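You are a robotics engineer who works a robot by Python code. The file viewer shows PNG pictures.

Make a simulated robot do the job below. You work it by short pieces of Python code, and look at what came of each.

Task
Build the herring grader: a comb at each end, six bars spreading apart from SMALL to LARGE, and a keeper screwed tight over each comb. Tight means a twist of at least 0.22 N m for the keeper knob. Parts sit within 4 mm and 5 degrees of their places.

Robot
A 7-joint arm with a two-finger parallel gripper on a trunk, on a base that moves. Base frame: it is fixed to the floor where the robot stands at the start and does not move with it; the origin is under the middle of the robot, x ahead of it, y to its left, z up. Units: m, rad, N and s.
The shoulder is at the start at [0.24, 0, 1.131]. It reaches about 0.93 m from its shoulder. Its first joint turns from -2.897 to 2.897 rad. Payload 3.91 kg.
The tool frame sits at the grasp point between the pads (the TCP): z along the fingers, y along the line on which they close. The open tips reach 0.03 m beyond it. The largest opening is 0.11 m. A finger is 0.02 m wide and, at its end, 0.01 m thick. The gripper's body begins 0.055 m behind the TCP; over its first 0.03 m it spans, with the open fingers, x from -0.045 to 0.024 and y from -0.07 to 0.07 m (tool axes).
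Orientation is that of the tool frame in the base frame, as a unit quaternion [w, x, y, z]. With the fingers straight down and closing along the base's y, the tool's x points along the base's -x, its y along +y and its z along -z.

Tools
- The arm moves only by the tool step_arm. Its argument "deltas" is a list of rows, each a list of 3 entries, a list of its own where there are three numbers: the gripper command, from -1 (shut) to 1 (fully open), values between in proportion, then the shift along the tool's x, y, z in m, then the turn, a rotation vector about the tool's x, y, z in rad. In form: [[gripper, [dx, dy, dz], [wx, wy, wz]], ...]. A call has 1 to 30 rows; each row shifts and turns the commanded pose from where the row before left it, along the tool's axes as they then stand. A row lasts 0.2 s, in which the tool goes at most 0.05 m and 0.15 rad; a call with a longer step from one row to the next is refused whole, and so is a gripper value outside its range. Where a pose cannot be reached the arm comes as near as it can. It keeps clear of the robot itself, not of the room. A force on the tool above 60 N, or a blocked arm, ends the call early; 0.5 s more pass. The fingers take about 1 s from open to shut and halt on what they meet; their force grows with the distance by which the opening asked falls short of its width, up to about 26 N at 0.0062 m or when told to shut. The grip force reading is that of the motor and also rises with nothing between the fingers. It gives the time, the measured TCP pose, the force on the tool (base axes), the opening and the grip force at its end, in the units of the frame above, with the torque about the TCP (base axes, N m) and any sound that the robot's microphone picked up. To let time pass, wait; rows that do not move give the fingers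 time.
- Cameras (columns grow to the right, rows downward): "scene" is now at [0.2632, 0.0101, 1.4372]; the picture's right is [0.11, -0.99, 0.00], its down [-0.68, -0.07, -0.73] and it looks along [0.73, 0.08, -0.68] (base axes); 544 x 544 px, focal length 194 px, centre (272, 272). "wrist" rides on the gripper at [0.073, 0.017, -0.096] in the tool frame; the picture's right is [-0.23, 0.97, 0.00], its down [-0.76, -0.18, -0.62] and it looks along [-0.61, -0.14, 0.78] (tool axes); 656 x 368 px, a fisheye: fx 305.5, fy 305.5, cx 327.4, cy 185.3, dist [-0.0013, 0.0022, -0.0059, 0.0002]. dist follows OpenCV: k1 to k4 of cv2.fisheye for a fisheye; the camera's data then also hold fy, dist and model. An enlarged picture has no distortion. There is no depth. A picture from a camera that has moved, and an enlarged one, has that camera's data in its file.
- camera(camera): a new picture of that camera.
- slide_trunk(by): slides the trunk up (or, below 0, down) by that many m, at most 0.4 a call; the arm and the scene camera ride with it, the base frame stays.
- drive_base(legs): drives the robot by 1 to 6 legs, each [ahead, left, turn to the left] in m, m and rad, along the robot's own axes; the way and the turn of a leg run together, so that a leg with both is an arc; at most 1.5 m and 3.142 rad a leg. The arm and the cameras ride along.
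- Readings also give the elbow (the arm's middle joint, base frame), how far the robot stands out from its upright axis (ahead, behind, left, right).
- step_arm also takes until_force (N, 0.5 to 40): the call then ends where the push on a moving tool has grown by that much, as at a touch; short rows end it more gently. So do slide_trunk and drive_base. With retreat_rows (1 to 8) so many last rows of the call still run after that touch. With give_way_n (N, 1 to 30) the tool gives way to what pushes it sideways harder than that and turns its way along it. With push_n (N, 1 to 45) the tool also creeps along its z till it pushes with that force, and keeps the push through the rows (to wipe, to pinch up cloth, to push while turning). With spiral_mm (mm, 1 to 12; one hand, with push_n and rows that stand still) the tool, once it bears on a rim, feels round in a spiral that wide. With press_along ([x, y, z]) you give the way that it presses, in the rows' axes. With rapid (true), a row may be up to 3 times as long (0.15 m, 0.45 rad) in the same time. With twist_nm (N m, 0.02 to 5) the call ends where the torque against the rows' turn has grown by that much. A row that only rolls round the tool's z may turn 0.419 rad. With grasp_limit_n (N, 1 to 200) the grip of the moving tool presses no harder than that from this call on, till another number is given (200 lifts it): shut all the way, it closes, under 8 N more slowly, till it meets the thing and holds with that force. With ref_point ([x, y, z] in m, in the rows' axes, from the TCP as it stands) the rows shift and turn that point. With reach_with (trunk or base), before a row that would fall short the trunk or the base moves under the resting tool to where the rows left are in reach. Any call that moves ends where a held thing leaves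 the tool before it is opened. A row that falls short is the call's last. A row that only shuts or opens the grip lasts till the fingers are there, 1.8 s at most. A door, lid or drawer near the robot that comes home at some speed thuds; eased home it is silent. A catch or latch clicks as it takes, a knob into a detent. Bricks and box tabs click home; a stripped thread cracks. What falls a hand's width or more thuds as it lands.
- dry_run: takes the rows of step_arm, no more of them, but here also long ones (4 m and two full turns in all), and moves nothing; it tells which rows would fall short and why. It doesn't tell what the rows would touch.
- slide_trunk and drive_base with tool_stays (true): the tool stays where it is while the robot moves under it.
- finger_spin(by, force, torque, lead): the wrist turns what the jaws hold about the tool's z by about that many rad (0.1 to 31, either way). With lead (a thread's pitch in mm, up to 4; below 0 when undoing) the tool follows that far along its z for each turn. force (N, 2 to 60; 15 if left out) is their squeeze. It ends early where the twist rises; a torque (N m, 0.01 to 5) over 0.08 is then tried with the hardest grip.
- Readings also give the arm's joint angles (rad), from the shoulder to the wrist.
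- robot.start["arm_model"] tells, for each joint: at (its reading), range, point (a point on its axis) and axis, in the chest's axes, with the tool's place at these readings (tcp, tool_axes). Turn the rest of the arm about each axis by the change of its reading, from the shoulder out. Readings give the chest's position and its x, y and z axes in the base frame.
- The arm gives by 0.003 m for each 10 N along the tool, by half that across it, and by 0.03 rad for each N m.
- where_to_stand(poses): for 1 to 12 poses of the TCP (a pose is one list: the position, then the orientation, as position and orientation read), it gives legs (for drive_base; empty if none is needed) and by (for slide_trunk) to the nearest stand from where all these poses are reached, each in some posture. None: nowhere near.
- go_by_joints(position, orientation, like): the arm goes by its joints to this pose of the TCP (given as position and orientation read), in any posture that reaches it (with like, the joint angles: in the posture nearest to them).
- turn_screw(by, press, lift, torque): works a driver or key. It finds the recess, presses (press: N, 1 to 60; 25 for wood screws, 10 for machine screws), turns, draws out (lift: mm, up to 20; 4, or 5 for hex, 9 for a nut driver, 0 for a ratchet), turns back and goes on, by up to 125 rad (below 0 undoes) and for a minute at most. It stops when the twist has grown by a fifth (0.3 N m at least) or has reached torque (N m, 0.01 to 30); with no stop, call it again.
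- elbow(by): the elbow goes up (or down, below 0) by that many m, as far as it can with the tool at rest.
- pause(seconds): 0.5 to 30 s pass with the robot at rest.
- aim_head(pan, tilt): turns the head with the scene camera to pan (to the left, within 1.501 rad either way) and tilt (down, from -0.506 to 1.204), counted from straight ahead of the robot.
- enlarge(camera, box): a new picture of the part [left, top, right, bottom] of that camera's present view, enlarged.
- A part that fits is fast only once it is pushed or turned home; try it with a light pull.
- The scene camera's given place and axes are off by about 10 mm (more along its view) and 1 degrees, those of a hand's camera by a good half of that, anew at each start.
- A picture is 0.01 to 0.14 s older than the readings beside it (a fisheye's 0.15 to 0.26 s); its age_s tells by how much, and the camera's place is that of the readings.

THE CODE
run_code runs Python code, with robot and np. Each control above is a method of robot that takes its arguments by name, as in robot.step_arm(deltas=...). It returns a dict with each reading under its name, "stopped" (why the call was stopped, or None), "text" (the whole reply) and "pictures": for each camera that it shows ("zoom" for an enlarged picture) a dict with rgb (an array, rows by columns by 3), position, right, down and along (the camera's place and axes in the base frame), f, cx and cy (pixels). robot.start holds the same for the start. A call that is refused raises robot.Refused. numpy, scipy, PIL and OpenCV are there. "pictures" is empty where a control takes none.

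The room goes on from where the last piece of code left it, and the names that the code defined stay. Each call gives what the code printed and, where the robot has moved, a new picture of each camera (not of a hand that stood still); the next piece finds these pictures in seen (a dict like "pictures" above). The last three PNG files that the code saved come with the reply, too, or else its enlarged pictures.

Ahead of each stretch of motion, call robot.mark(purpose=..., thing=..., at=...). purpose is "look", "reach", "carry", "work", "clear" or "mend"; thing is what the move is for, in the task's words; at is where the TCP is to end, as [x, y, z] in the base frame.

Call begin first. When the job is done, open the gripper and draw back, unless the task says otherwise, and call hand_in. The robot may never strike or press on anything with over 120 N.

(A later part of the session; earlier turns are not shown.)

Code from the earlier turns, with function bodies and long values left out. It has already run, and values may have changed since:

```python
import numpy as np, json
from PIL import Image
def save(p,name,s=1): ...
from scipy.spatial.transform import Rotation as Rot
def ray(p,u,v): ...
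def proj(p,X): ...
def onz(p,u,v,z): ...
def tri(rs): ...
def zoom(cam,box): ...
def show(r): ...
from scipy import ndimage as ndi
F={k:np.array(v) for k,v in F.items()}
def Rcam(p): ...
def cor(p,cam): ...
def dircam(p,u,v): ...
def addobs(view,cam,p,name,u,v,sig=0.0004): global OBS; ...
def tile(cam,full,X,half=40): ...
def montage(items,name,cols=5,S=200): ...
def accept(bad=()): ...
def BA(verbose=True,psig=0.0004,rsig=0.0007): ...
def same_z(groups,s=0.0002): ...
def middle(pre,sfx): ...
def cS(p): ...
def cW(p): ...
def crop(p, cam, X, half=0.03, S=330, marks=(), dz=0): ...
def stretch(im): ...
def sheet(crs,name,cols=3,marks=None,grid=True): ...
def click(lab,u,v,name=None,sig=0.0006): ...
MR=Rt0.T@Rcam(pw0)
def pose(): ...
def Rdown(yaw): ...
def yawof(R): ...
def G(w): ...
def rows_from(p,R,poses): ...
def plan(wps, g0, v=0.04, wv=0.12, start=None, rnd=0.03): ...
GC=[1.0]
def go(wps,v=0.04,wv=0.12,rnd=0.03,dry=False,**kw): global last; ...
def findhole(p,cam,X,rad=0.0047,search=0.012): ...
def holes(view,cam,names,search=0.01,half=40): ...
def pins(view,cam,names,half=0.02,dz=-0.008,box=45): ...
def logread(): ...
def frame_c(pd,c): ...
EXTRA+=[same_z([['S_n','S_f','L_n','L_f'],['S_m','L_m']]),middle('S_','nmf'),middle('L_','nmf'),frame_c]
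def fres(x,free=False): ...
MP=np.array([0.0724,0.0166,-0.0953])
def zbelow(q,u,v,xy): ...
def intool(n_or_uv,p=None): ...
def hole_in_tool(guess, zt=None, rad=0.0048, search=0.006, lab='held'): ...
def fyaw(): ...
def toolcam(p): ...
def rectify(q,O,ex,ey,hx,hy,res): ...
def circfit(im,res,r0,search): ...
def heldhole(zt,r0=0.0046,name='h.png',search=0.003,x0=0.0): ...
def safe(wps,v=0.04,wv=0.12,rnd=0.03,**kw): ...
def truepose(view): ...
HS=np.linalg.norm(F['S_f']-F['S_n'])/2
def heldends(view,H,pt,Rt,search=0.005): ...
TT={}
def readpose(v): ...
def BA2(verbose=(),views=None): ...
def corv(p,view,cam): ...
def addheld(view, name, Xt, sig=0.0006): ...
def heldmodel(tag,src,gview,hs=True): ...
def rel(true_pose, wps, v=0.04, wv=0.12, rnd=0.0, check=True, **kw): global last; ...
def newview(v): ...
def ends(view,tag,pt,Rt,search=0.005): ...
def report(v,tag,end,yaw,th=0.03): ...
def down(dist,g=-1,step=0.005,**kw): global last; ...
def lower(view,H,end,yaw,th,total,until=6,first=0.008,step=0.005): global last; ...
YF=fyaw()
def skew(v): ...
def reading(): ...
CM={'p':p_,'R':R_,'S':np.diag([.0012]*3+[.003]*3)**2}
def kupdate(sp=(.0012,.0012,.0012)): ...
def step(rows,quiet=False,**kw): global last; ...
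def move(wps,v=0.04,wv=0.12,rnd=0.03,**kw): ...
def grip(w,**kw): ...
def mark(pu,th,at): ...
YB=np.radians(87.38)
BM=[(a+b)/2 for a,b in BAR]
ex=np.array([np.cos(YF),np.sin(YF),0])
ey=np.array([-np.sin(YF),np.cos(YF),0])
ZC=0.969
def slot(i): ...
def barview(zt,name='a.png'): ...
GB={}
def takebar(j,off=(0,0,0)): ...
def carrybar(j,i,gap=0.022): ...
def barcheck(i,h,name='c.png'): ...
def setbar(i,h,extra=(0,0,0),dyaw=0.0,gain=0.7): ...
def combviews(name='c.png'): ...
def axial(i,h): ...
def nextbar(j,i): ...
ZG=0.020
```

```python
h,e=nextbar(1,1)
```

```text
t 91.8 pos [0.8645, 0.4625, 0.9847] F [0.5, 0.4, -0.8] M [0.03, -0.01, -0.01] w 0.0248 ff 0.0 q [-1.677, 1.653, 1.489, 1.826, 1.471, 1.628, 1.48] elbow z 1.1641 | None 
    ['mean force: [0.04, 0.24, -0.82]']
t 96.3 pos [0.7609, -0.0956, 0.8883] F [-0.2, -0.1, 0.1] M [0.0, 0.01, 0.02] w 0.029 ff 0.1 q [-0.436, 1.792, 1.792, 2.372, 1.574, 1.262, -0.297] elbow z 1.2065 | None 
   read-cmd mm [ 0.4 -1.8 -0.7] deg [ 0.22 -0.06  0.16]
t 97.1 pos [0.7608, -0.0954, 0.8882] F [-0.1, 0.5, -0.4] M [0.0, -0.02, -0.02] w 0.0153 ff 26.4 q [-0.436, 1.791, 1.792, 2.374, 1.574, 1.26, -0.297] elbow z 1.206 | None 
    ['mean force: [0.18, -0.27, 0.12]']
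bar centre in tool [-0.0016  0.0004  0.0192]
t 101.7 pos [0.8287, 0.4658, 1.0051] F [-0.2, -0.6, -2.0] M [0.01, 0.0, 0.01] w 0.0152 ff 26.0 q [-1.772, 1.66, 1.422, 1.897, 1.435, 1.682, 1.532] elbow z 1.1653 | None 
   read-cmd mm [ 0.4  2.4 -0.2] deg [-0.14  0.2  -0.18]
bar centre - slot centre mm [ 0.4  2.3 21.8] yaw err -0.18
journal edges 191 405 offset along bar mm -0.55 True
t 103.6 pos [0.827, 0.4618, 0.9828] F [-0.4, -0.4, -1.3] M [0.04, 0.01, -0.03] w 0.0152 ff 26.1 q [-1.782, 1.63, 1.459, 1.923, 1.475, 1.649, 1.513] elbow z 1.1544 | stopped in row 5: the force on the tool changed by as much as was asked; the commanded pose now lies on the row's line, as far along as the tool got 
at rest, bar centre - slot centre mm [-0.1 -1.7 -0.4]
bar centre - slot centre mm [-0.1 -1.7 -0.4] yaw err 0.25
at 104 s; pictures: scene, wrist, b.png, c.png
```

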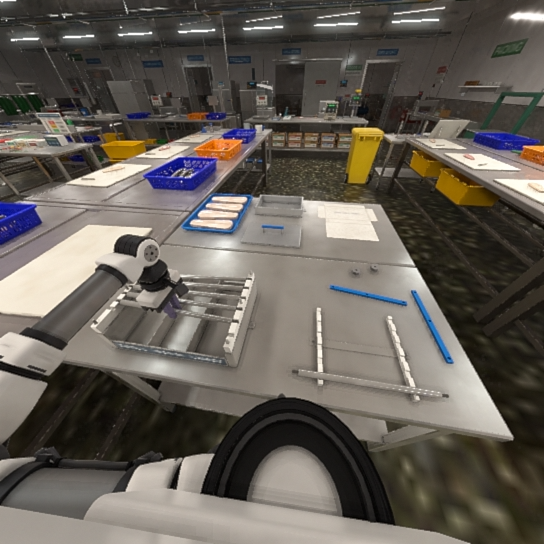

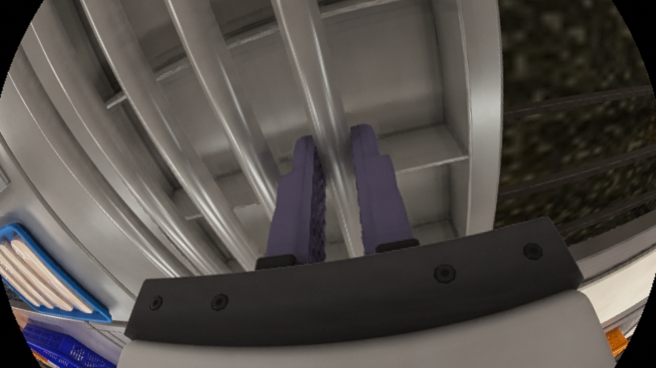

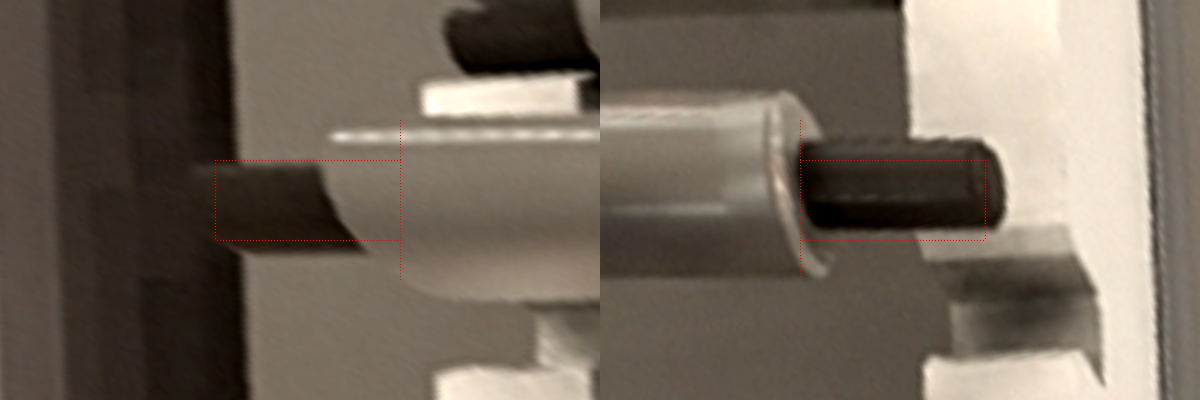

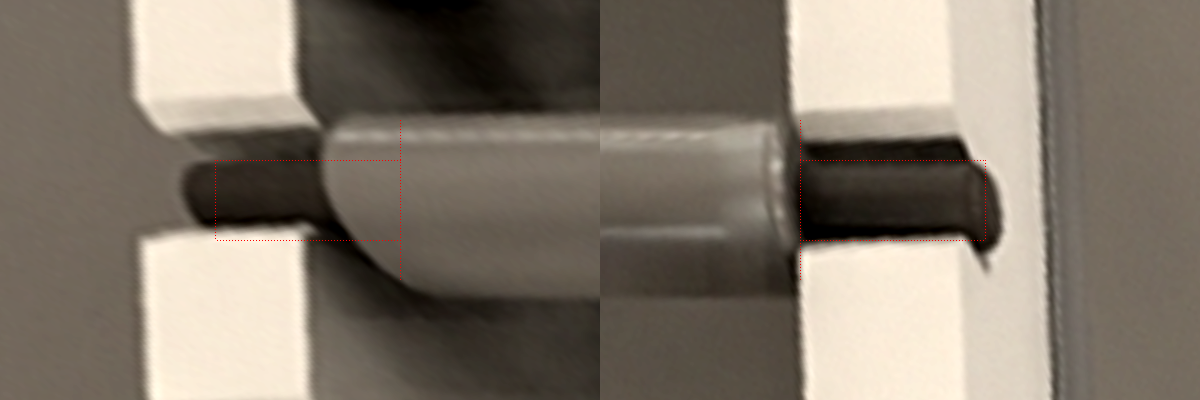

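```python
def nextbar(j,i):
    p=CM['p'].copy();R=CM['R'].copy();mark('clear','bar',p+[0,0,.06]);grip(0.025)
    g=BM[j]+[0,0,ZG];mark('reach','bar',g);Rl=Rdown(yawof(R))
    move([(p+[0,0,0.07],Rl,G(.025)),([0.77,0.17,1.05],Rdown(YB),G(.030)),(g+[0,0,0.085],Rdown(YB),G(.030)),(g+[0,0,0.035],Rdown(YB),G(.030)),(g,Rdown(YB),G(.030))],rnd=0.025)
    takebar(j)
    a,b,m,yw=slot(i);Rg=Rdown(yw);h=np.array([GB[j][0],0,GB[j][2]]);pg=m-Rg@h;mark('carry','bar',pg);p=CM['p']
    move([(p+[0,0,0.10],Rdown(YB),-1),([0.785,p[1]+0.12,1.055],Rdown(YB),-1),([pg[0],pg[1],1.055],Rg,-1),(pg+[0,0,.022],Rg,-1)],rnd=0.025)
    barcheck(i,h,'b.png');e=setbar(i,h,extra=axial(i,h)*3,gain=0.2);barcheck(i,h,'c.png');return h,e
h,e=nextbar(0,0)
```

```text
t 104.3 pos [0.8272, 0.4618, 0.9829] F [-0.2, -0.5, 0.0] M [-0.02, 0.0, -0.01] w 0.0251 ff 0.1 q [-1.782, 1.63, 1.459, 1.923, 1.475, 1.648, 1.513] elbow z 1.1544 | None 
    ['mean force: [-0.05, 0.03, -0.69]']
Traceback (most recent call last):
  File "code53", line 10, in <module>
    h,e=nextbar(0,0)
        ~~~~~~~^^^^^
  File "code53", line 5, in nextbar
    move([(p+[0,0,0.07],Rl,G(.025)),([0.77,0.17,1.05],Rdown(YB),G(.030)),(g+[0,0,0.085],Rdown(YB),G(.030)),(g+[0,0,0.035],Rdown(YB),G(.030)),(g,Rdown(YB),G(.030))],rnd=0.025)
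    ~~~~^^^^^^^^^^^^^^^^^^^^^^^^^^^^^^^^^^^^^^^^^^^^^^^^^^^^^^^^^^^^^^^^^^^^^^^^^^^^^^^^^^^^^^^^^^^^^^^^^^^^^^^^^^^^^^^^^^^^^^^^^^^^^^^^^^^^^^^^^^^^^^^^^^^^^^^^^^^^^^^^^^^^^^
  File "code46", line 33, in move
    assert 'every row is in reach' in t,t
           ^^^^^^^^^^^^^^^^^^^^^^^^^^^^
AssertionError: would fall short: row 12, 13, 14 (row 12: joint 4 at its end (1 is at the shoulder); short by 0.008 m and 0.0 rad; another posture of the arm reaches the last pose; with reach_with the robot looks for a place from which the rows are in reach)
at 104 s; pictures: scene, wrist
```

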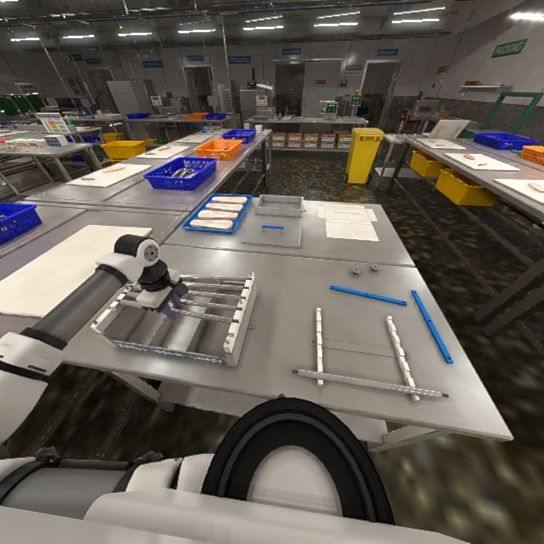

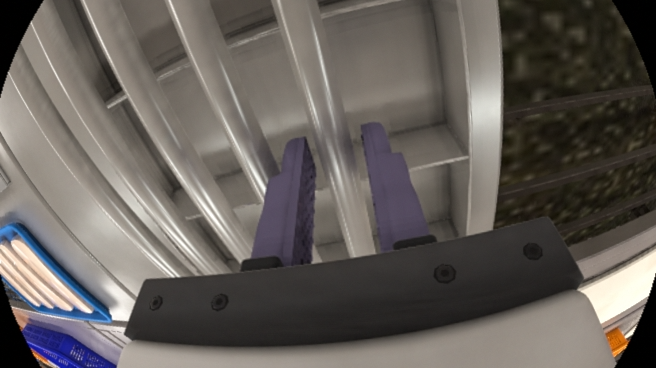

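```python
j=i=0
p=CM['p'].copy();R=CM['R'].copy();g=BM[j]+[0,0,ZG];mark('reach','bar',g);Rl=Rdown(yawof(R))
move([(p+[0,0,0.07],Rl,G(.025)),([0.815,0.17,1.05],Rdown(YB),G(.030)),([0.785,0.01,1.01],Rdown(YB),G(.030)),(g+[0,0,0.085],Rdown(YB),G(.030)),(g+[0,0,0.035],Rdown(YB),G(.030)),(g,Rdown(YB),G(.030))],rnd=0.025)
takebar(j)
a,b,m,yw=slot(i);Rg=Rdown(yw);h=np.array([GB[j][0],0,GB[j][2]]);pg=m-Rg@h;mark('carry','bar',pg);p=CM['p']
move([(p+[0,0,0.09],Rdown(YB),-1),([0.785,0.015,1.055],Rdown(YB),-1),([0.805,0.15,1.055],Rdown(YB-.02),-1),([pg[0],pg[1],1.055],Rg,-1),(pg+[0,0,.022],Rg,-1)],rnd=0.025)
barcheck(i,h,'b.png');e=setbar(i,h,extra=axial(i,h)*3,gain=0.2);barcheck(i,h,'c.png')
```

```text
t 108.8 pos [0.7193, -0.0912, 0.8899] F [-0.5, -0.4, -0.4] M [0.04, -0.02, 0.02] w 0.0303 ff 0.0 q [-0.403, 1.826, 1.789, 2.478, 1.585, 1.239, -0.429] elbow z 1.2128 | None 
   read-cmd mm [ 0.2 -0.3  0.7] deg [ 0.06 -0.16 -0.32]
t 109.6 pos [0.7194, -0.0912, 0.8898] F [-0.6, 0.3, -0.7] M [-0.03, -0.03, 0.01] w 0.015 ff 26.3 q [-0.403, 1.826, 1.789, 2.48, 1.585, 1.237, -0.429] elbow z 1.2128 | None 
    ['mean force: [0.12, -0.04, -0.29]']
bar centre in tool [-0.0002  0.0004  0.0207]
t 114.0 pos [0.7899, 0.4667, 1.006] F [-0.2, 0.2, -2.4] M [0.02, 0.0, -0.01] w 0.015 ff 25.7 q [-1.885, 1.691, 1.435, 1.984, 1.408, 1.649, 1.587] elbow z 1.1797 | None 
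   read-cmd mm [-2.1  0.1 -0.9] deg [ 0.2   0.18 -0.1 ]
bar centre - slot centre mm [-2.1  0.2 21.1] yaw err -0.1
journal edges 183 400 offset along bar mm 0.1 False
t 115.8 pos [0.7925, 0.466, 0.9834] F [0.6, -0.3, -1.8] M [0.02, -0.01, 0.0] w 0.015 ff 25.9 q [-1.883, 1.665, 1.477, 1.997, 1.447, 1.62, 1.578] elbow z 1.1674 | stopped in row 5: the force on the tool changed by as much as was asked; the commanded pose now lies on the row's line, as far along as the tool got 
at rest, bar centre - slot centre mm [ 0.2 -0.4 -1.6]
bar centre - slot centre mm [ 0.2 -0.4 -1.6] yaw err 0.1
at 116 s; pictures: scene, wrist, b.png, c.png
```

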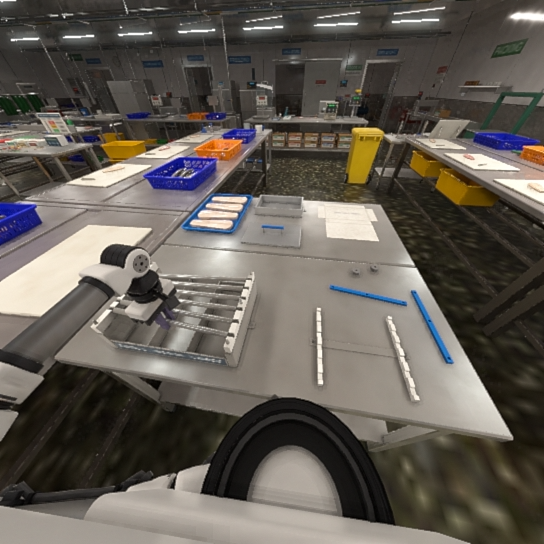

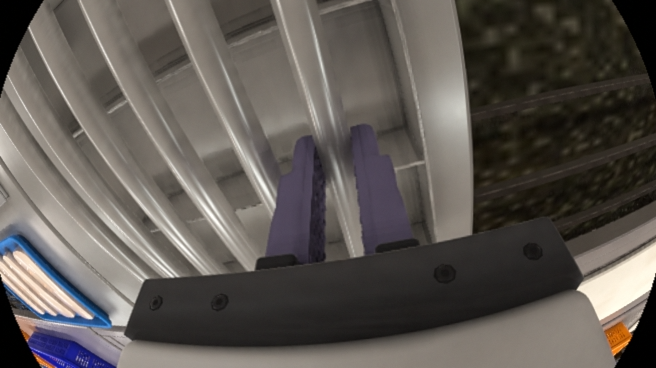

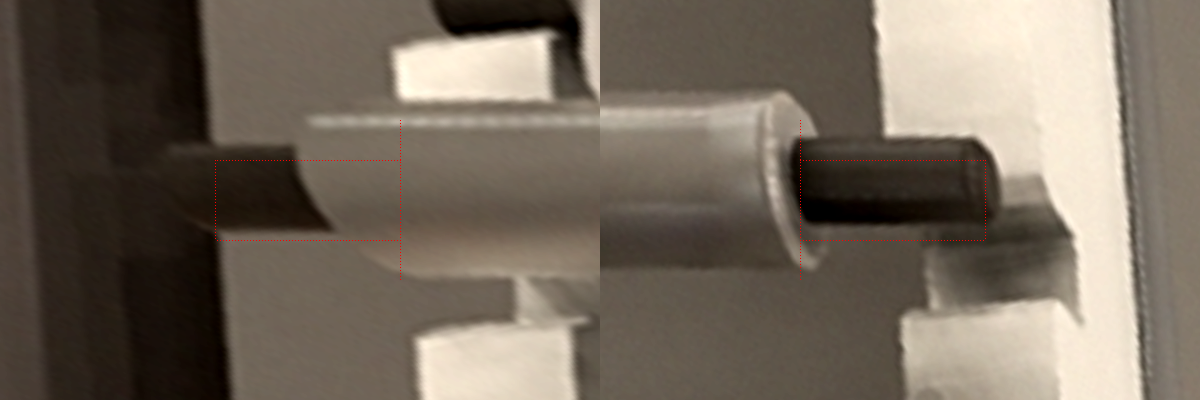

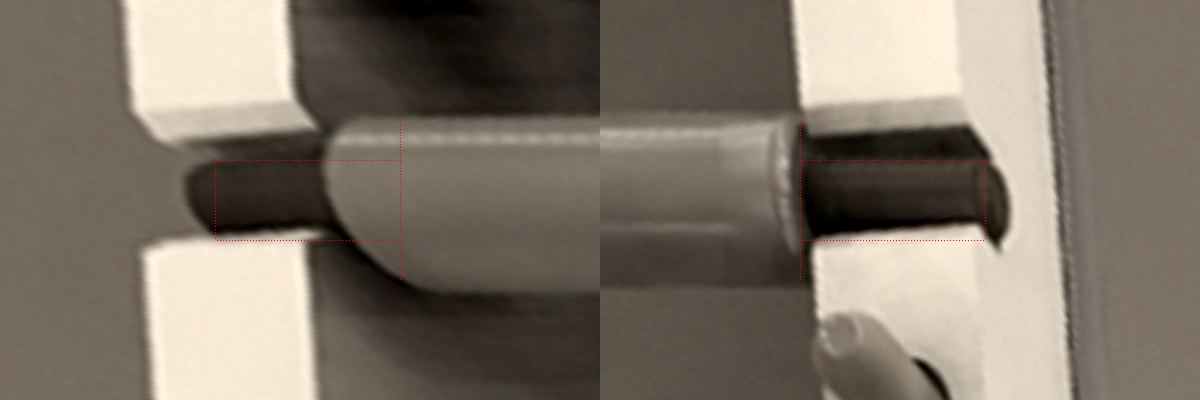

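```python
BA2(['k'])
p=CM['p'].copy();R=CM['R'].copy();mark('clear','bar',p+[0,0,.06]);grip(0.025)
d=F['kB_l']-F['kB_r'];yB=np.arctan2(d[1],d[0]);gk=F['kB_m']+[0,0,0.0235];mark('reach','keeper',gk)
move([(p+[0,0,0.07],Rdown(yawof(R)),G(.025)),([0.92,0.17,1.05],Rdown(yB),G(.034)),(gk+[0,0,0.08],Rdown(yB),G(.034)),(gk+[0,0,0.02],Rdown(yB),G(.034))],rnd=0.025)
fw,fs=newview(15);it=holes(15,'wrist',['kB_m','kn1','kn2'],half=55)+holes(15,'scene',['kA_n','kB_l','kA_m']);montage(it,'m.png',6,200)
combviews('d.png')
P15={'kn1':tile('wrist',fw,F['kn1'],55),'kn2':tile('wrist',fw,F['kn2'],55)}
save(P15['kn1'],'b.png')
```

```text
cal [-0.0004 -0.0081  0.0081 -0.0036 -0.0018 -0.0045] [-0.005  -0.003   0.0086 -0.0053  0.0019 -0.0099] cam in tool [ 0.0773  0.0141 -0.0977]
rms mm 0.17 worst [(5, 's', 'Tc1b', 0.78), (0, 's', 'tab', 0.61), (0, 's', 'd1', 0.58), (0, 'w', 'tab', 0.52)]
kA_f [ 1.0727 -0.3605  0.8576] [1.  0.9 1.1]
kA_m [ 0.9447 -0.3567  0.8576] [1.  0.8 1.2]
kA_n [ 0.8167 -0.3529  0.8576] [1.  0.8 1.2]
kB_l [ 1.0718 -0.0478  0.8576] [0.7 0.6 1.1]
kB_m [ 1.0448 -0.1729  0.8576] [0.8 0.7 1.1]
kB_r [ 1.0179 -0.2981  0.8577] [0.9 0.8 1.2]
kn1 [ 1.167  -0.1541  0.8707] [0.9 0.8 1.2]
kn2 [ 1.1969 -0.2398  0.8707] [1.  0.9 1.2]
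view 9 rot deg [0. 0. 0.] mm [-0.   0.1  0. ]
view 10 rot deg [ 0. -0. -0.] mm [0.2 0.6 0.1]
view 11 rot deg [0.21 0.05 0.08] mm [-1.6 -0.3  1.8]
view 12 rot deg [-0.07  0.08  0.26] mm [ 0.5  0.2 -0.6]
view 13 rot deg [ 0.01 -0.06  0.01] mm [-0.6  0.3 -0.8]
view 14 rot deg [0.1  0.03 0.09] mm [0.9 0.1 3.2]
t 116.6 pos [0.7927, 0.4665, 0.9833] F [-0.2, -0.3, 0.6] M [0.07, -0.01, -0.03] w 0.0251 ff 0.1 q [-1.883, 1.663, 1.477, 1.995, 1.447, 1.62, 1.58] elbow z 1.1674 | None 
    ['mean force: [0.03, -0.09, -1.03]']
t 121.5 pos [1.0447, -0.1724, 0.902] F [-0.1, -0.4, 0.6] M [-0.02, 0.01, 0.04] w 0.0342 ff 0.0 q [-0.14, 1.674, 1.77, 1.318, 1.422, 1.407, 0.632] elbow z 1.1615 | None 
   read-cmd mm [0.3 0.  0. ] deg [ 0.28 -0.15 -0.14]
at 121 s; pictures: scene, wrist, m.png, d.png, b.png
```

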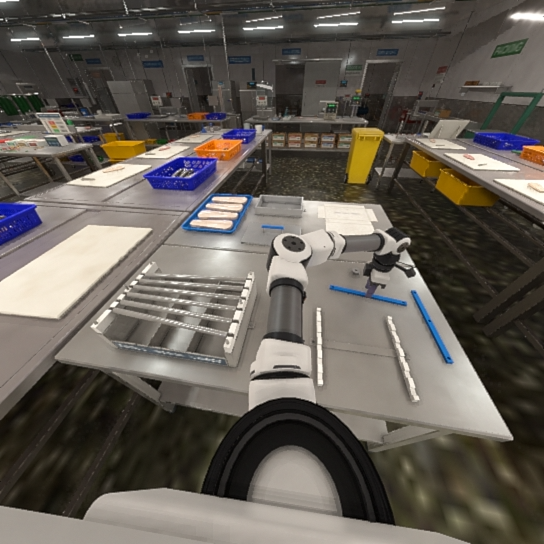

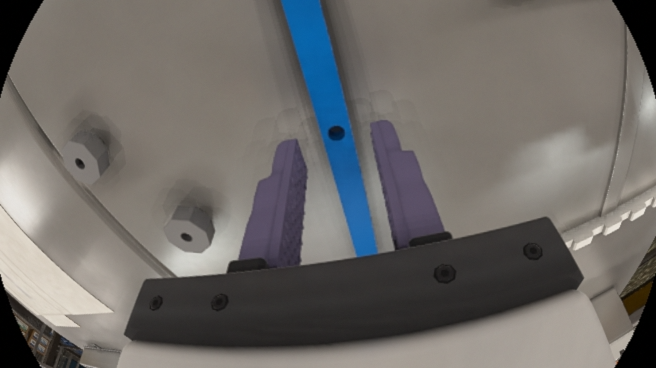

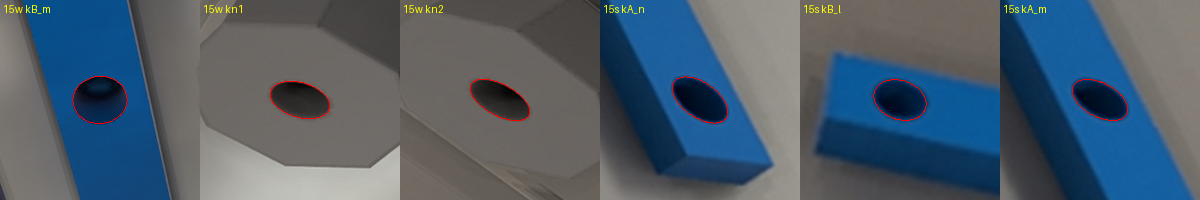

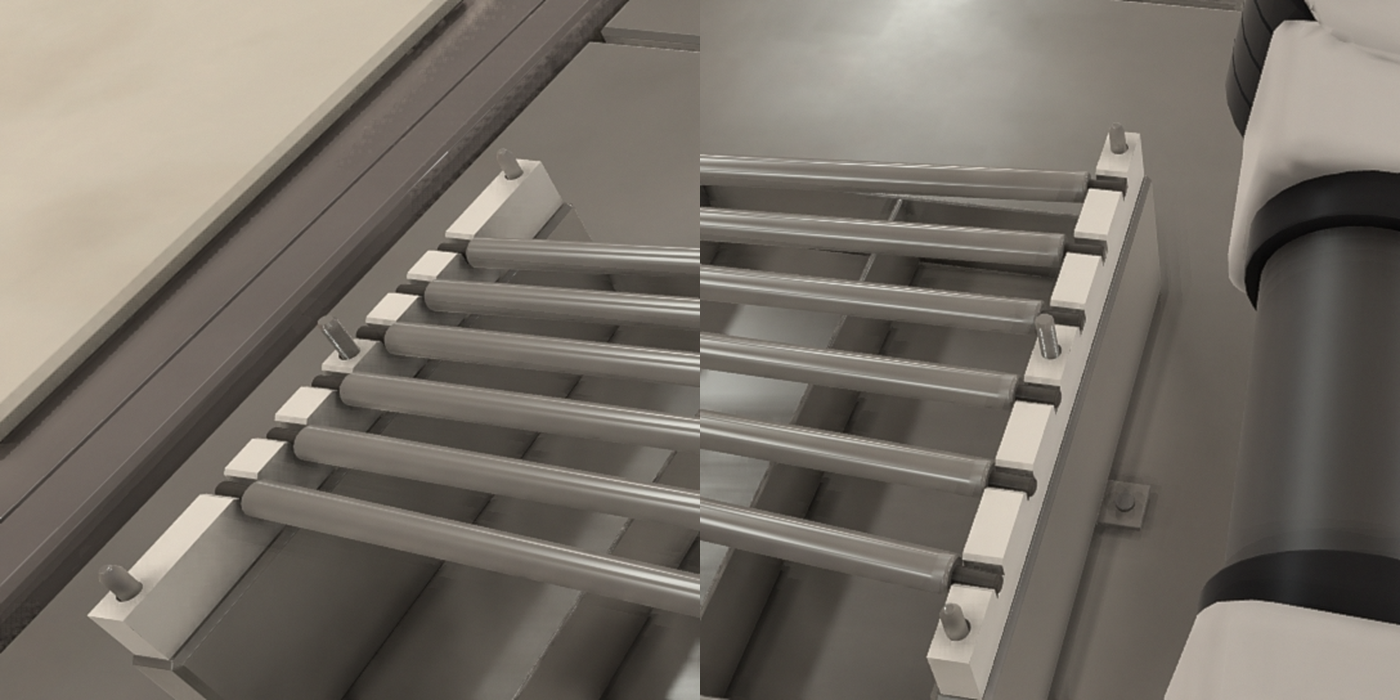

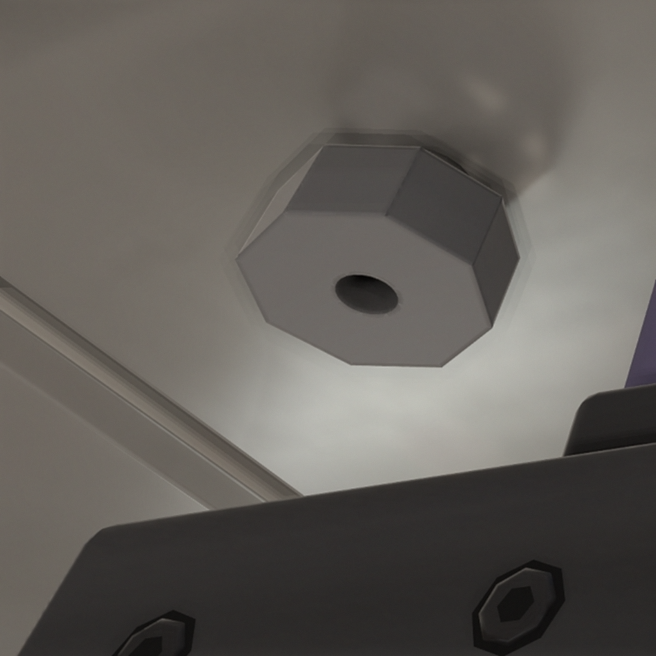

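```python
accept();BA2(['kB_m','kn'])
fs=robot.camera(camera='scene')['pictures']['scene'];qS=cS(tile('scene',fs,F['S_m']-[0,0,.025],40));qL=cS(tile('scene',fs,F['L_m']-[0,0,.025],50))
ims=[]
for q,n,pit in((qS,'S_m',.030),(qL,'L_m',.042)):
    im=rectify(q,np.r_[F[n][:2],ZC-.005],ex,-ey,0.125,0.025,0.0002).copy()
    for k in np.arange(6)-2.5: im[::4,int(625+k*pit/.0002)]=(255,0,0)
    ims.append(im)
Image.fromarray(np.vstack(ims)).save('d.png')
pt,Rt,dt=TT[15];print('true-cmd',(pt-CM['p'])*1000)
bias=dt[3:].copy()
move([(F['kB_m']+[0,0,0.0235]-bias*0.7,Rdown(yB),G(.034))],v=0.008)
fw,fs=newview(16);it=holes(16,'wrist',['kB_m','kn1','kn2'],half=55)+holes(16,'scene',['kA_n','kB_l']);montage(it,'m.png',6,200)
heldhole(0.0235,name='h.png')
```

```text
cal [-0.0005 -0.008   0.0081 -0.0036 -0.0018 -0.0045] [-0.0049 -0.0029  0.0086 -0.0053  0.002  -0.01  ] cam in tool [ 0.0773  0.0141 -0.0977]
rms mm 0.17 worst [(5, 's', 'Tc1b', 0.79), (0, 's', 'tab', 0.6), (0, 's', 'd1', 0.59), (0, 'w', 'tab', 0.52)]
kB_m [ 1.0448 -0.173   0.8577] [0.7 0.7 1.1]
kn1 [ 1.167  -0.1542  0.8708] [0.8 0.7 1.1]
kn2 [ 1.1969 -0.2399  0.8707] [0.9 0.8 1.2]
view 10 rot deg [ 0. -0. -0.] mm [0.2 0.5 0.1]
view 11 rot deg [0.22 0.04 0.08] mm [-1.6 -0.3  1.8]
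view 12 rot deg [-0.07  0.08  0.25] mm [ 0.5  0.2 -0.6]
view 13 rot deg [ 0.01 -0.05  0.01] mm [-0.6  0.3 -0.8]
view 14 rot deg [0.11 0.02 0.11] mm [ 0.9 -0.1  3.2]
view 15 rot deg [0.   0.03 0.01] mm [ 0.   0.7 -0.4]
true-cmd [ 0.2812  0.7329 -0.3172]
t 122.5 pos [1.045, -0.1746, 0.8838] F [-0.1, -0.4, -0.2] M [0.03, 0.0, 0.02] w 0.0342 ff 0.0 q [-0.134, 1.648, 1.787, 1.311, 1.442, 1.382, 0.63] elbow z 1.15 | None 
   read-cmd mm [ 0.  -0.4  1.5] deg [ 0.17 -0.03 -0.25]
hole in tool [0.0011 0.0007 0.0235] dia 0.00901098482585657
at 123 s; pictures: scene, wrist, d.png, m.png, h.png
```

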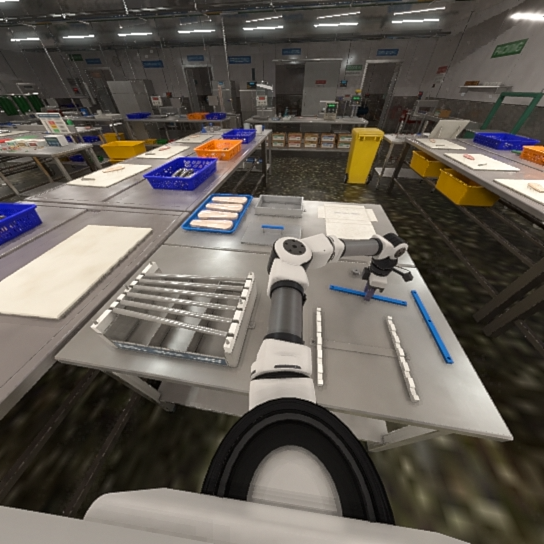

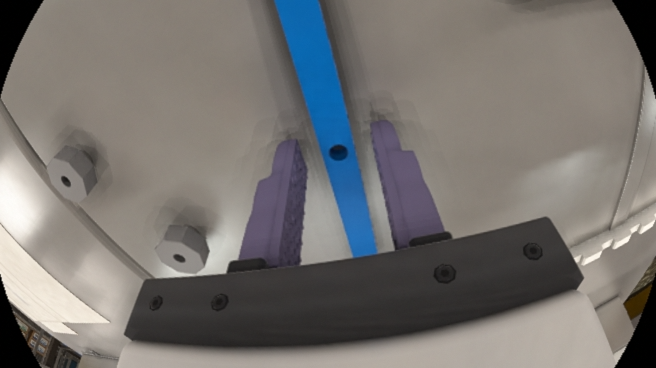

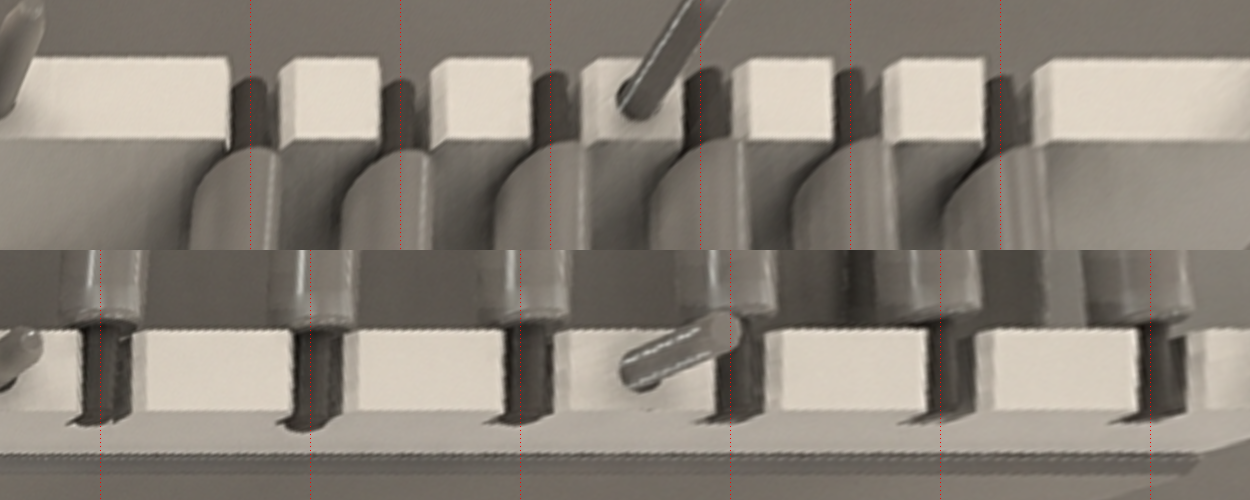

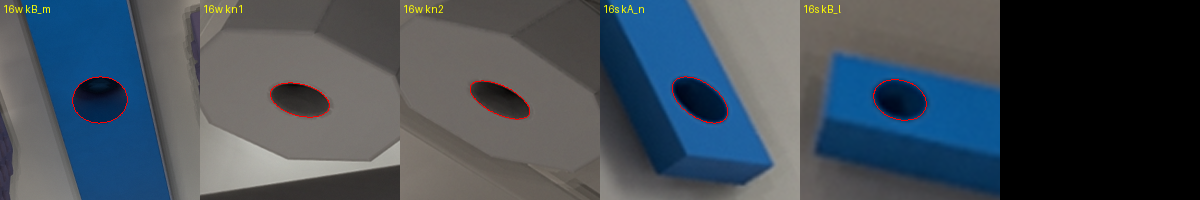

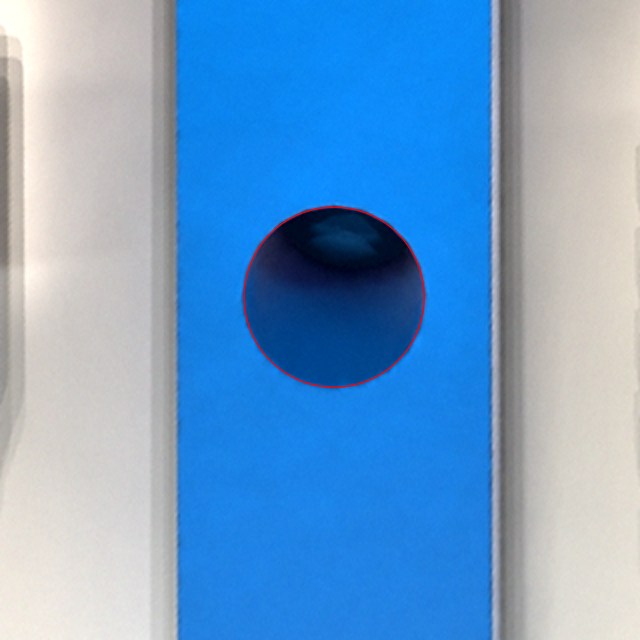

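```python
accept()
step([[G(.026),[0,0,0.0023],[0,0,0]],[-1,[0,0,0],[0,0,0]],[-1,[0,0,0],[0,0,0]]])
def heldwidth(zt,x=0.03):
    fw=robot.camera(camera='wrist')['pictures']['wrist'];u,v=proj(toolcam(fw),[x,0,zt]);q=toolcam(zoom('wrist',[u-55,max(v-55,0),u+55,max(v-55,0)+110]))
    im=rectify(q,[x,0,zt],[0,1,0],[-1,0,0],0.015,0.004,0.00005).astype(float).mean(0);b=im[:,2]-im[:,0];g=np.gradient(ndi.gaussian_filter1d(im[:,2],1.5))
    gb=np.gradient(ndi.gaussian_filter1d(b,1.5));l=100+np.argmax(gb[100:200]);r=420+np.argmin(g[420:490])
    wd=(r-l)*0.05;cz=q['position'][2];z=cz+(zt-cz)*16/wd;print('edges mm',(l+.5)*.05-15,(r+.5)*.05-15,'width',wd,'-> z',z);return z
zk=heldwidth(0.0235);heldwidth(0.0235,0.055);HK=heldhole(zk)
```

```text
t 123.4 pos [1.0457, -0.1745, 0.8807] F [0.2, -0.6, 0.0] M [-0.02, 0.03, -0.03] w 0.015 ff 25.9 q [-0.131, 1.644, 1.791, 1.307, 1.443, 1.381, 0.63] elbow z 1.1498 | None 
   read-cmd mm [ 0.1 -1.   0.2] deg [ 0.1  -0.07 -0.19]
    ['mean force: [0.17, -0.55, 0.77]']
edges mm -8.425 8.325000000000003 width 16.75 -> z 0.018071147630011414
edges mm -8.475 8.325000000000003 width 16.8 -> z 0.017726458590647046
hole in tool [0.0009 0.0004 0.0181] dia 0.008956810301507403
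at 123 s; pictures: scene, wrist, h.png
```

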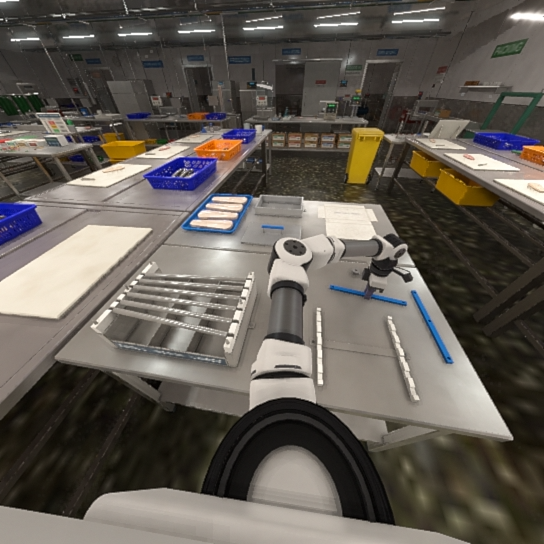

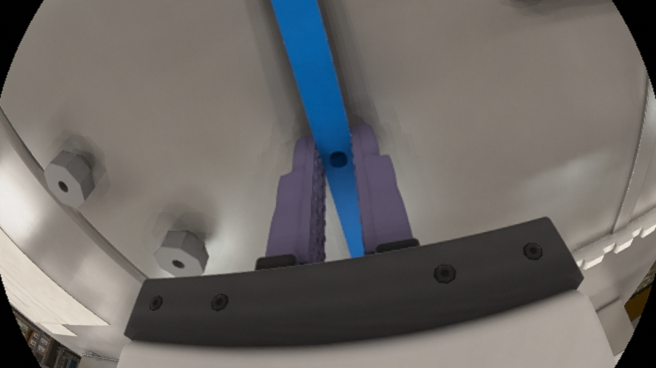

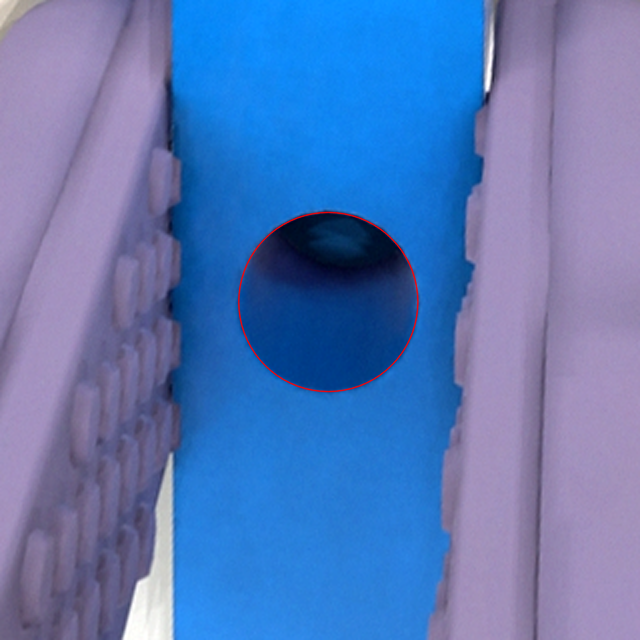

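```python
HK=heldhole(0.021);Rg=Rdown(YF+np.pi);pg=F['S_m']-Rg@(HK+[0,0,0.010+0.015]);p=CM['p']
mark('carry','keeper',pg-[0,0,.037])
move([(p+[0,0,0.07],Rdown(yB),-1),([1.01,-0.02,1.06],Rdown(yB+0.3),-1),(pg+[0,-0.005,0.03],Rg,-1),(pg,Rg,-1)],v=0.042,rnd=0.025)
fw,fs=newview(17);p17,R17=readpose(17);print(p17-pg)
HK=heldhole(0.021);addheld(17,'TkBm',HK);F['TkBa']=HK+[-HS,0,0];F['TkBb']=HK+[HS,0,0]
it=ends(17,'kB',p17,R17)+holes(17,'scene',['kA_f','kA_n','kn2']);montage(it,'m.png',5,200)
sheet(pins(17,'scene',['S_n','S_f','L_n','L_f'])+pins(17,'wrist',['d1','d2'],dz=0)+pins(17,'wrist',['L_n','S_n']),'p.png',4)
```

```text
hole in tool [-0.001   0.0001  0.021 ] dia 0.009201117866730888
t 128.8 pos [0.8926, 0.6516, 1.0362] F [0.3, 0.3, 0.4] M [-0.03, 0.03, 0.01] w 0.015 ff 25.8 q [-1.45, 1.798, 1.634, 1.004, 1.346, 1.641, 0.494] elbow z 1.2128 | None 
   read-cmd mm [ 0.9 -0.4 -0.2] deg [-0.14  0.16  0.03]
[ 0.0009 -0.0004 -0.0002]
hole in tool [-0.001  0.     0.021] dia 0.00932089776675594
at 129 s; pictures: scene, wrist, h.png, m.png, p.png
```

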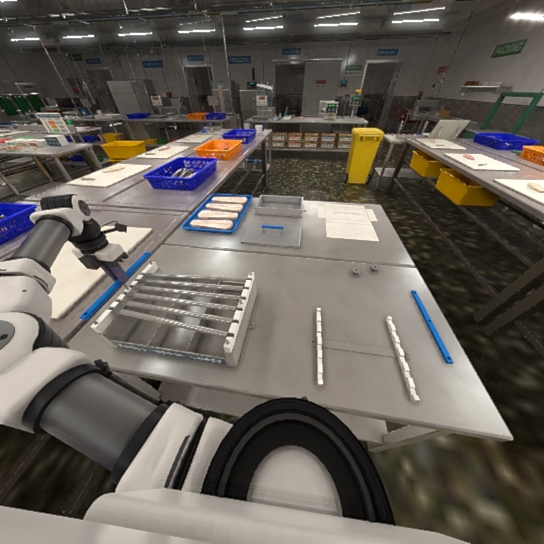

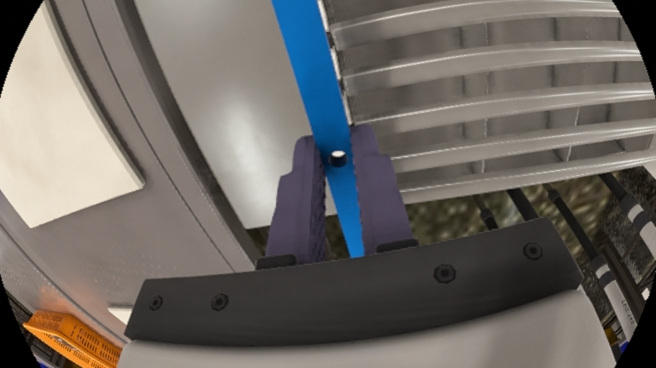

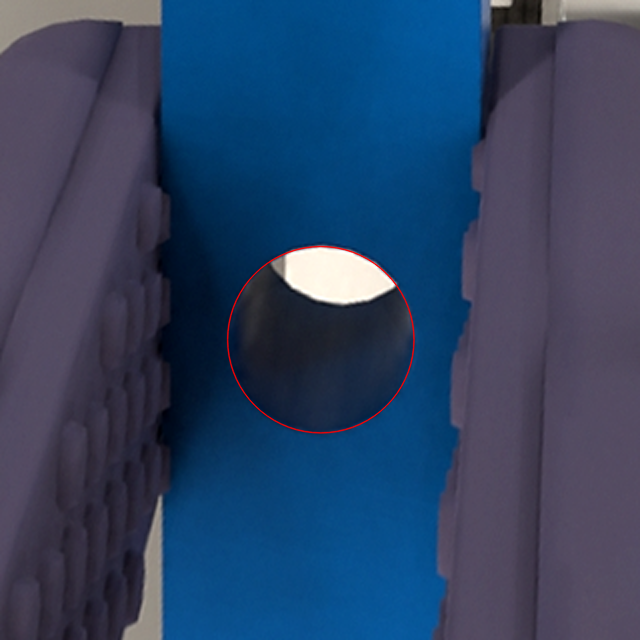

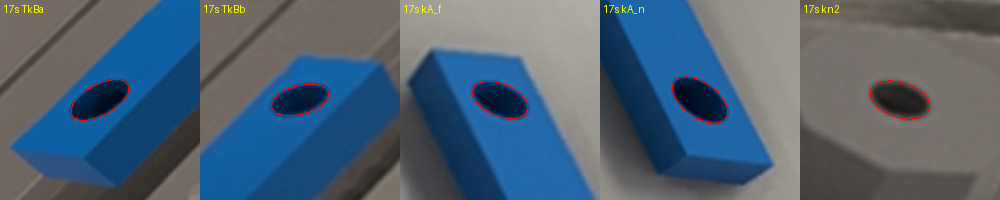

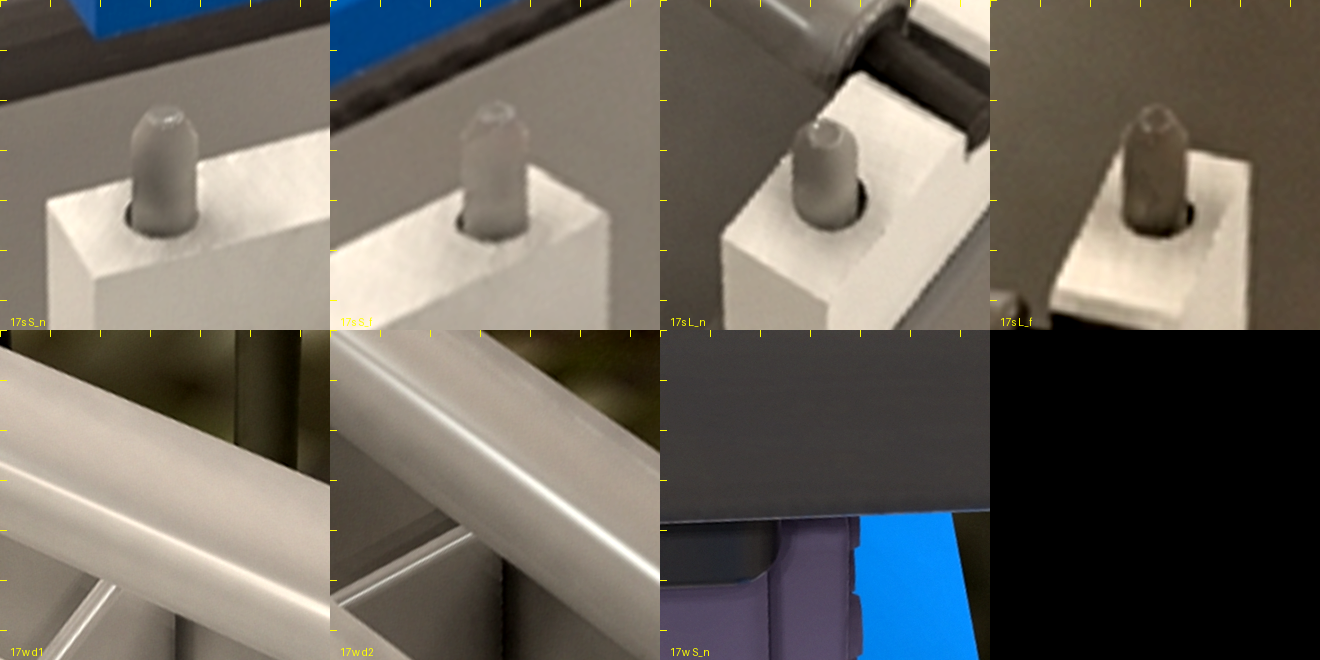

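```python
accept()
for lab,uv in {'17s S_n':(165,113),'17s S_f':(167,111),'17s L_n':(165,133),'17s L_f':(166,119)}.items(): click(lab,*uv)
EXTRA.append(heldmodel('kB','none',-1))
EXTRA.append(lambda pd,c:[(pd['TkBm'][2]-(MP+MR@c[3:])[2]-0.1191)/0.0007] if 'TkBm' in pd else [])
BA2(['S_m','TkB']);YF=fyaw();report(17,'kB','S',YF+np.pi,0.010);print('true-cmd',(TT[17][0]-CM['p'])*1000)
```

```text
cal [-0.0006 -0.008   0.0082 -0.0036 -0.0018 -0.0045] [-0.0049 -0.0026  0.0088 -0.0054  0.002  -0.01  ] cam in tool [ 0.0773  0.0141 -0.0977]
rms mm 0.16 worst [(5, 's', 'Tc1b', 0.79), (0, 's', 'tab', 0.6), (0, 's', 'd1', 0.6), (0, 'w', 'tab', 0.52)]
S_m [0.8909 0.6521 0.9907] [0.7 0.6 1.1]
TkBa [-0.1293 -0.      0.0215] [0.6 0.2 1.2]
TkBb [ 0.1268 -0.      0.0213] [0.7 0.2 1.2]
TkBm [-0.0013 -0.      0.0214] [0.6 0.2 1.1]
view 12 rot deg [-0.07  0.08  0.24] mm [ 0.5  0.1 -0.6]
view 13 rot deg [ 0.01 -0.06 -0.01] mm [-0.6  0.2 -0.8]
view 14 rot deg [0.11 0.03 0.09] mm [ 0.8 -0.2  3.2]
view 15 rot deg [-0.02  0.03 -0.02] mm [-0.1  0.6 -0.4]
view 16 rot deg [ 0.05 -0.01  0.15] mm [ 0.4  0.8 -0. ]
view 17 rot deg [ 0.   -0.03  0.14] mm [-0.5  0.4  0. ]
true [0.8921 0.6523 1.0365] rot err deg [-0.1397  0.1244  0.2153]
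a n hole bottom - pin top mm [-0.1236 -0.2669 20.5544]
m m hole bottom - pin top mm [-0.1229  0.1575 14.3868]
b f hole bottom - pin top mm [-0.0813  0.7081 20.2507]
true-cmd [ 0.0608  0.1101 -0.0445]
at 129 s; pictures: none, as the robot has not moved
```

```python
def sink(dist,shift=(0,0,0),dyaw=0.0,stepz=0.004,**kw):
    pc,Rc=CM['p'],CM['R'];n=int(np.ceil(dist/stepz));sh=np.array(shift,float)
    ps=[(GC[0],pc+sh*min(1,i/2)-[0,0,dist*i/n],Rot.from_rotvec([0,0,dyaw*min(1,i/2)]).as_matrix()@Rc) for i in range(1,n+1)]
    return step(rows_from(pc,Rc,ps),**kw)
r=sink(0.040,shift=(0.0002,0,0),until_force=4);print(reading()[0],'seat z',ZC+0.0314)
```

```text
t 131.6 pos [0.8906, 0.6537, 1.0006] F [-0.1, 0.1, 1.3] M [0.0, -0.01, -0.02] w 0.015 ff 25.9 q [-1.466, 1.752, 1.658, 1.044, 1.37, 1.59, 0.478] elbow z 1.1928 | stopped in row 10: the force on the tool changed by as much as was asked; the commanded pose now lies on the row's line, as far along as the tool got 
[0.8915 0.6521 1.0001] seat z 1.0004
at 132 s; pictures: scene, wrist
```

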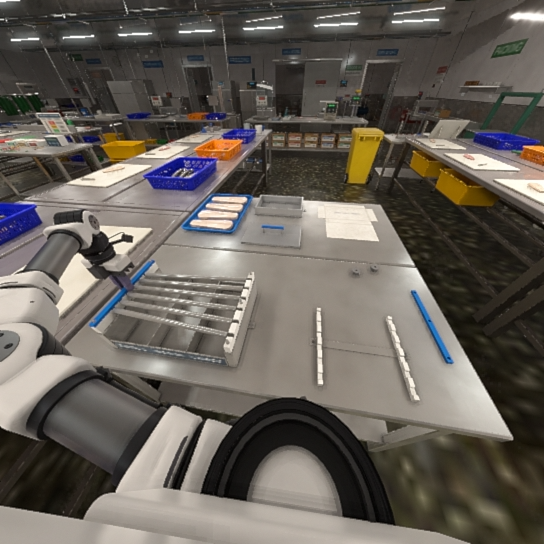

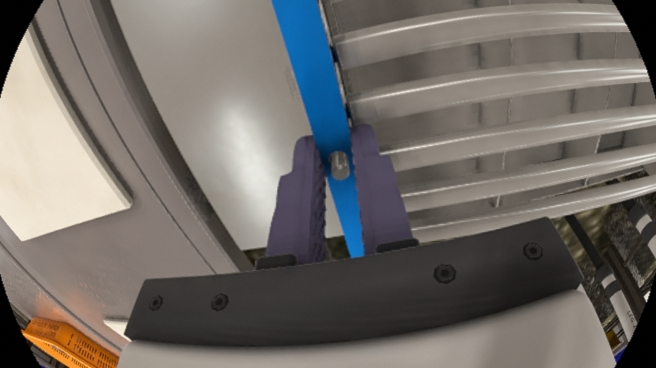

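```python
fw,fs=newview(18);P18={'stud':tile('wrist',fw,F['S_m']-[0,0,.005],30)}
c18=crop(P18['stud'],'wrist',F['S_m'],0.012,S=600,dz=-0.005);Image.fromarray(stretch(c18['rgb'])).save('b.png')
p=CM['p'].copy();R=CM['R'].copy();mark('clear','keeper',p+[0,0,.05]);grip(0.026)
d=F['kA_f']-F['kA_n'];yA=np.arctan2(d[1],d[0])+np.pi;gk=F['kA_m']+[0,0,0.0225];mark('reach','keeper',gk)
wp=[(p+[0,0,0.055],Rdown(YF+np.pi),G(.026)),([0.92,0.17,1.055],Rdown(yA),G(.034)),(gk+[0,0,0.075],Rdown(yA),G(.034)),(gk+[0,0,0.02],Rdown(yA),G(.034))]
print(len(plan(wp,GC[0],0.045,start=(CM['p'],CM['R']))))
move(wp,v=0.045,rnd=0.02)
fw,fs=newview(19);it=holes(19,'wrist',['kA_m'],half=55)+holes(19,'scene',['kA_n','kn1','kn2']);montage(it,'m.png',6,200)
combviews('d.png')
```

```text
t 132.1 pos [0.8906, 0.6537, 1.0005] F [0.2, 0.3, 0.1] M [0.01, -0.01, -0.02] w 0.0261 ff 0.1 q [-1.466, 1.752, 1.658, 1.044, 1.37, 1.59, 0.478] elbow z 1.1928 | None 
    ['mean force: [-0.08, 0.19, 0.32]']
27
t 138.0 pos [0.9446, -0.3552, 0.8993] F [0.8, 0.0, -1.0] M [0.0, 0.01, 0.0] w 0.0339 ff 0.0 q [0.29, 1.674, 1.81, 1.121, 1.374, 1.403, -1.349] elbow z 1.1583 | None 
   read-cmd mm [ 0.5  1.7 -1.1] deg [ 0.06 -0.02  0.08]
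at 138 s; pictures: scene, wrist, b.png, m.png, d.png
```

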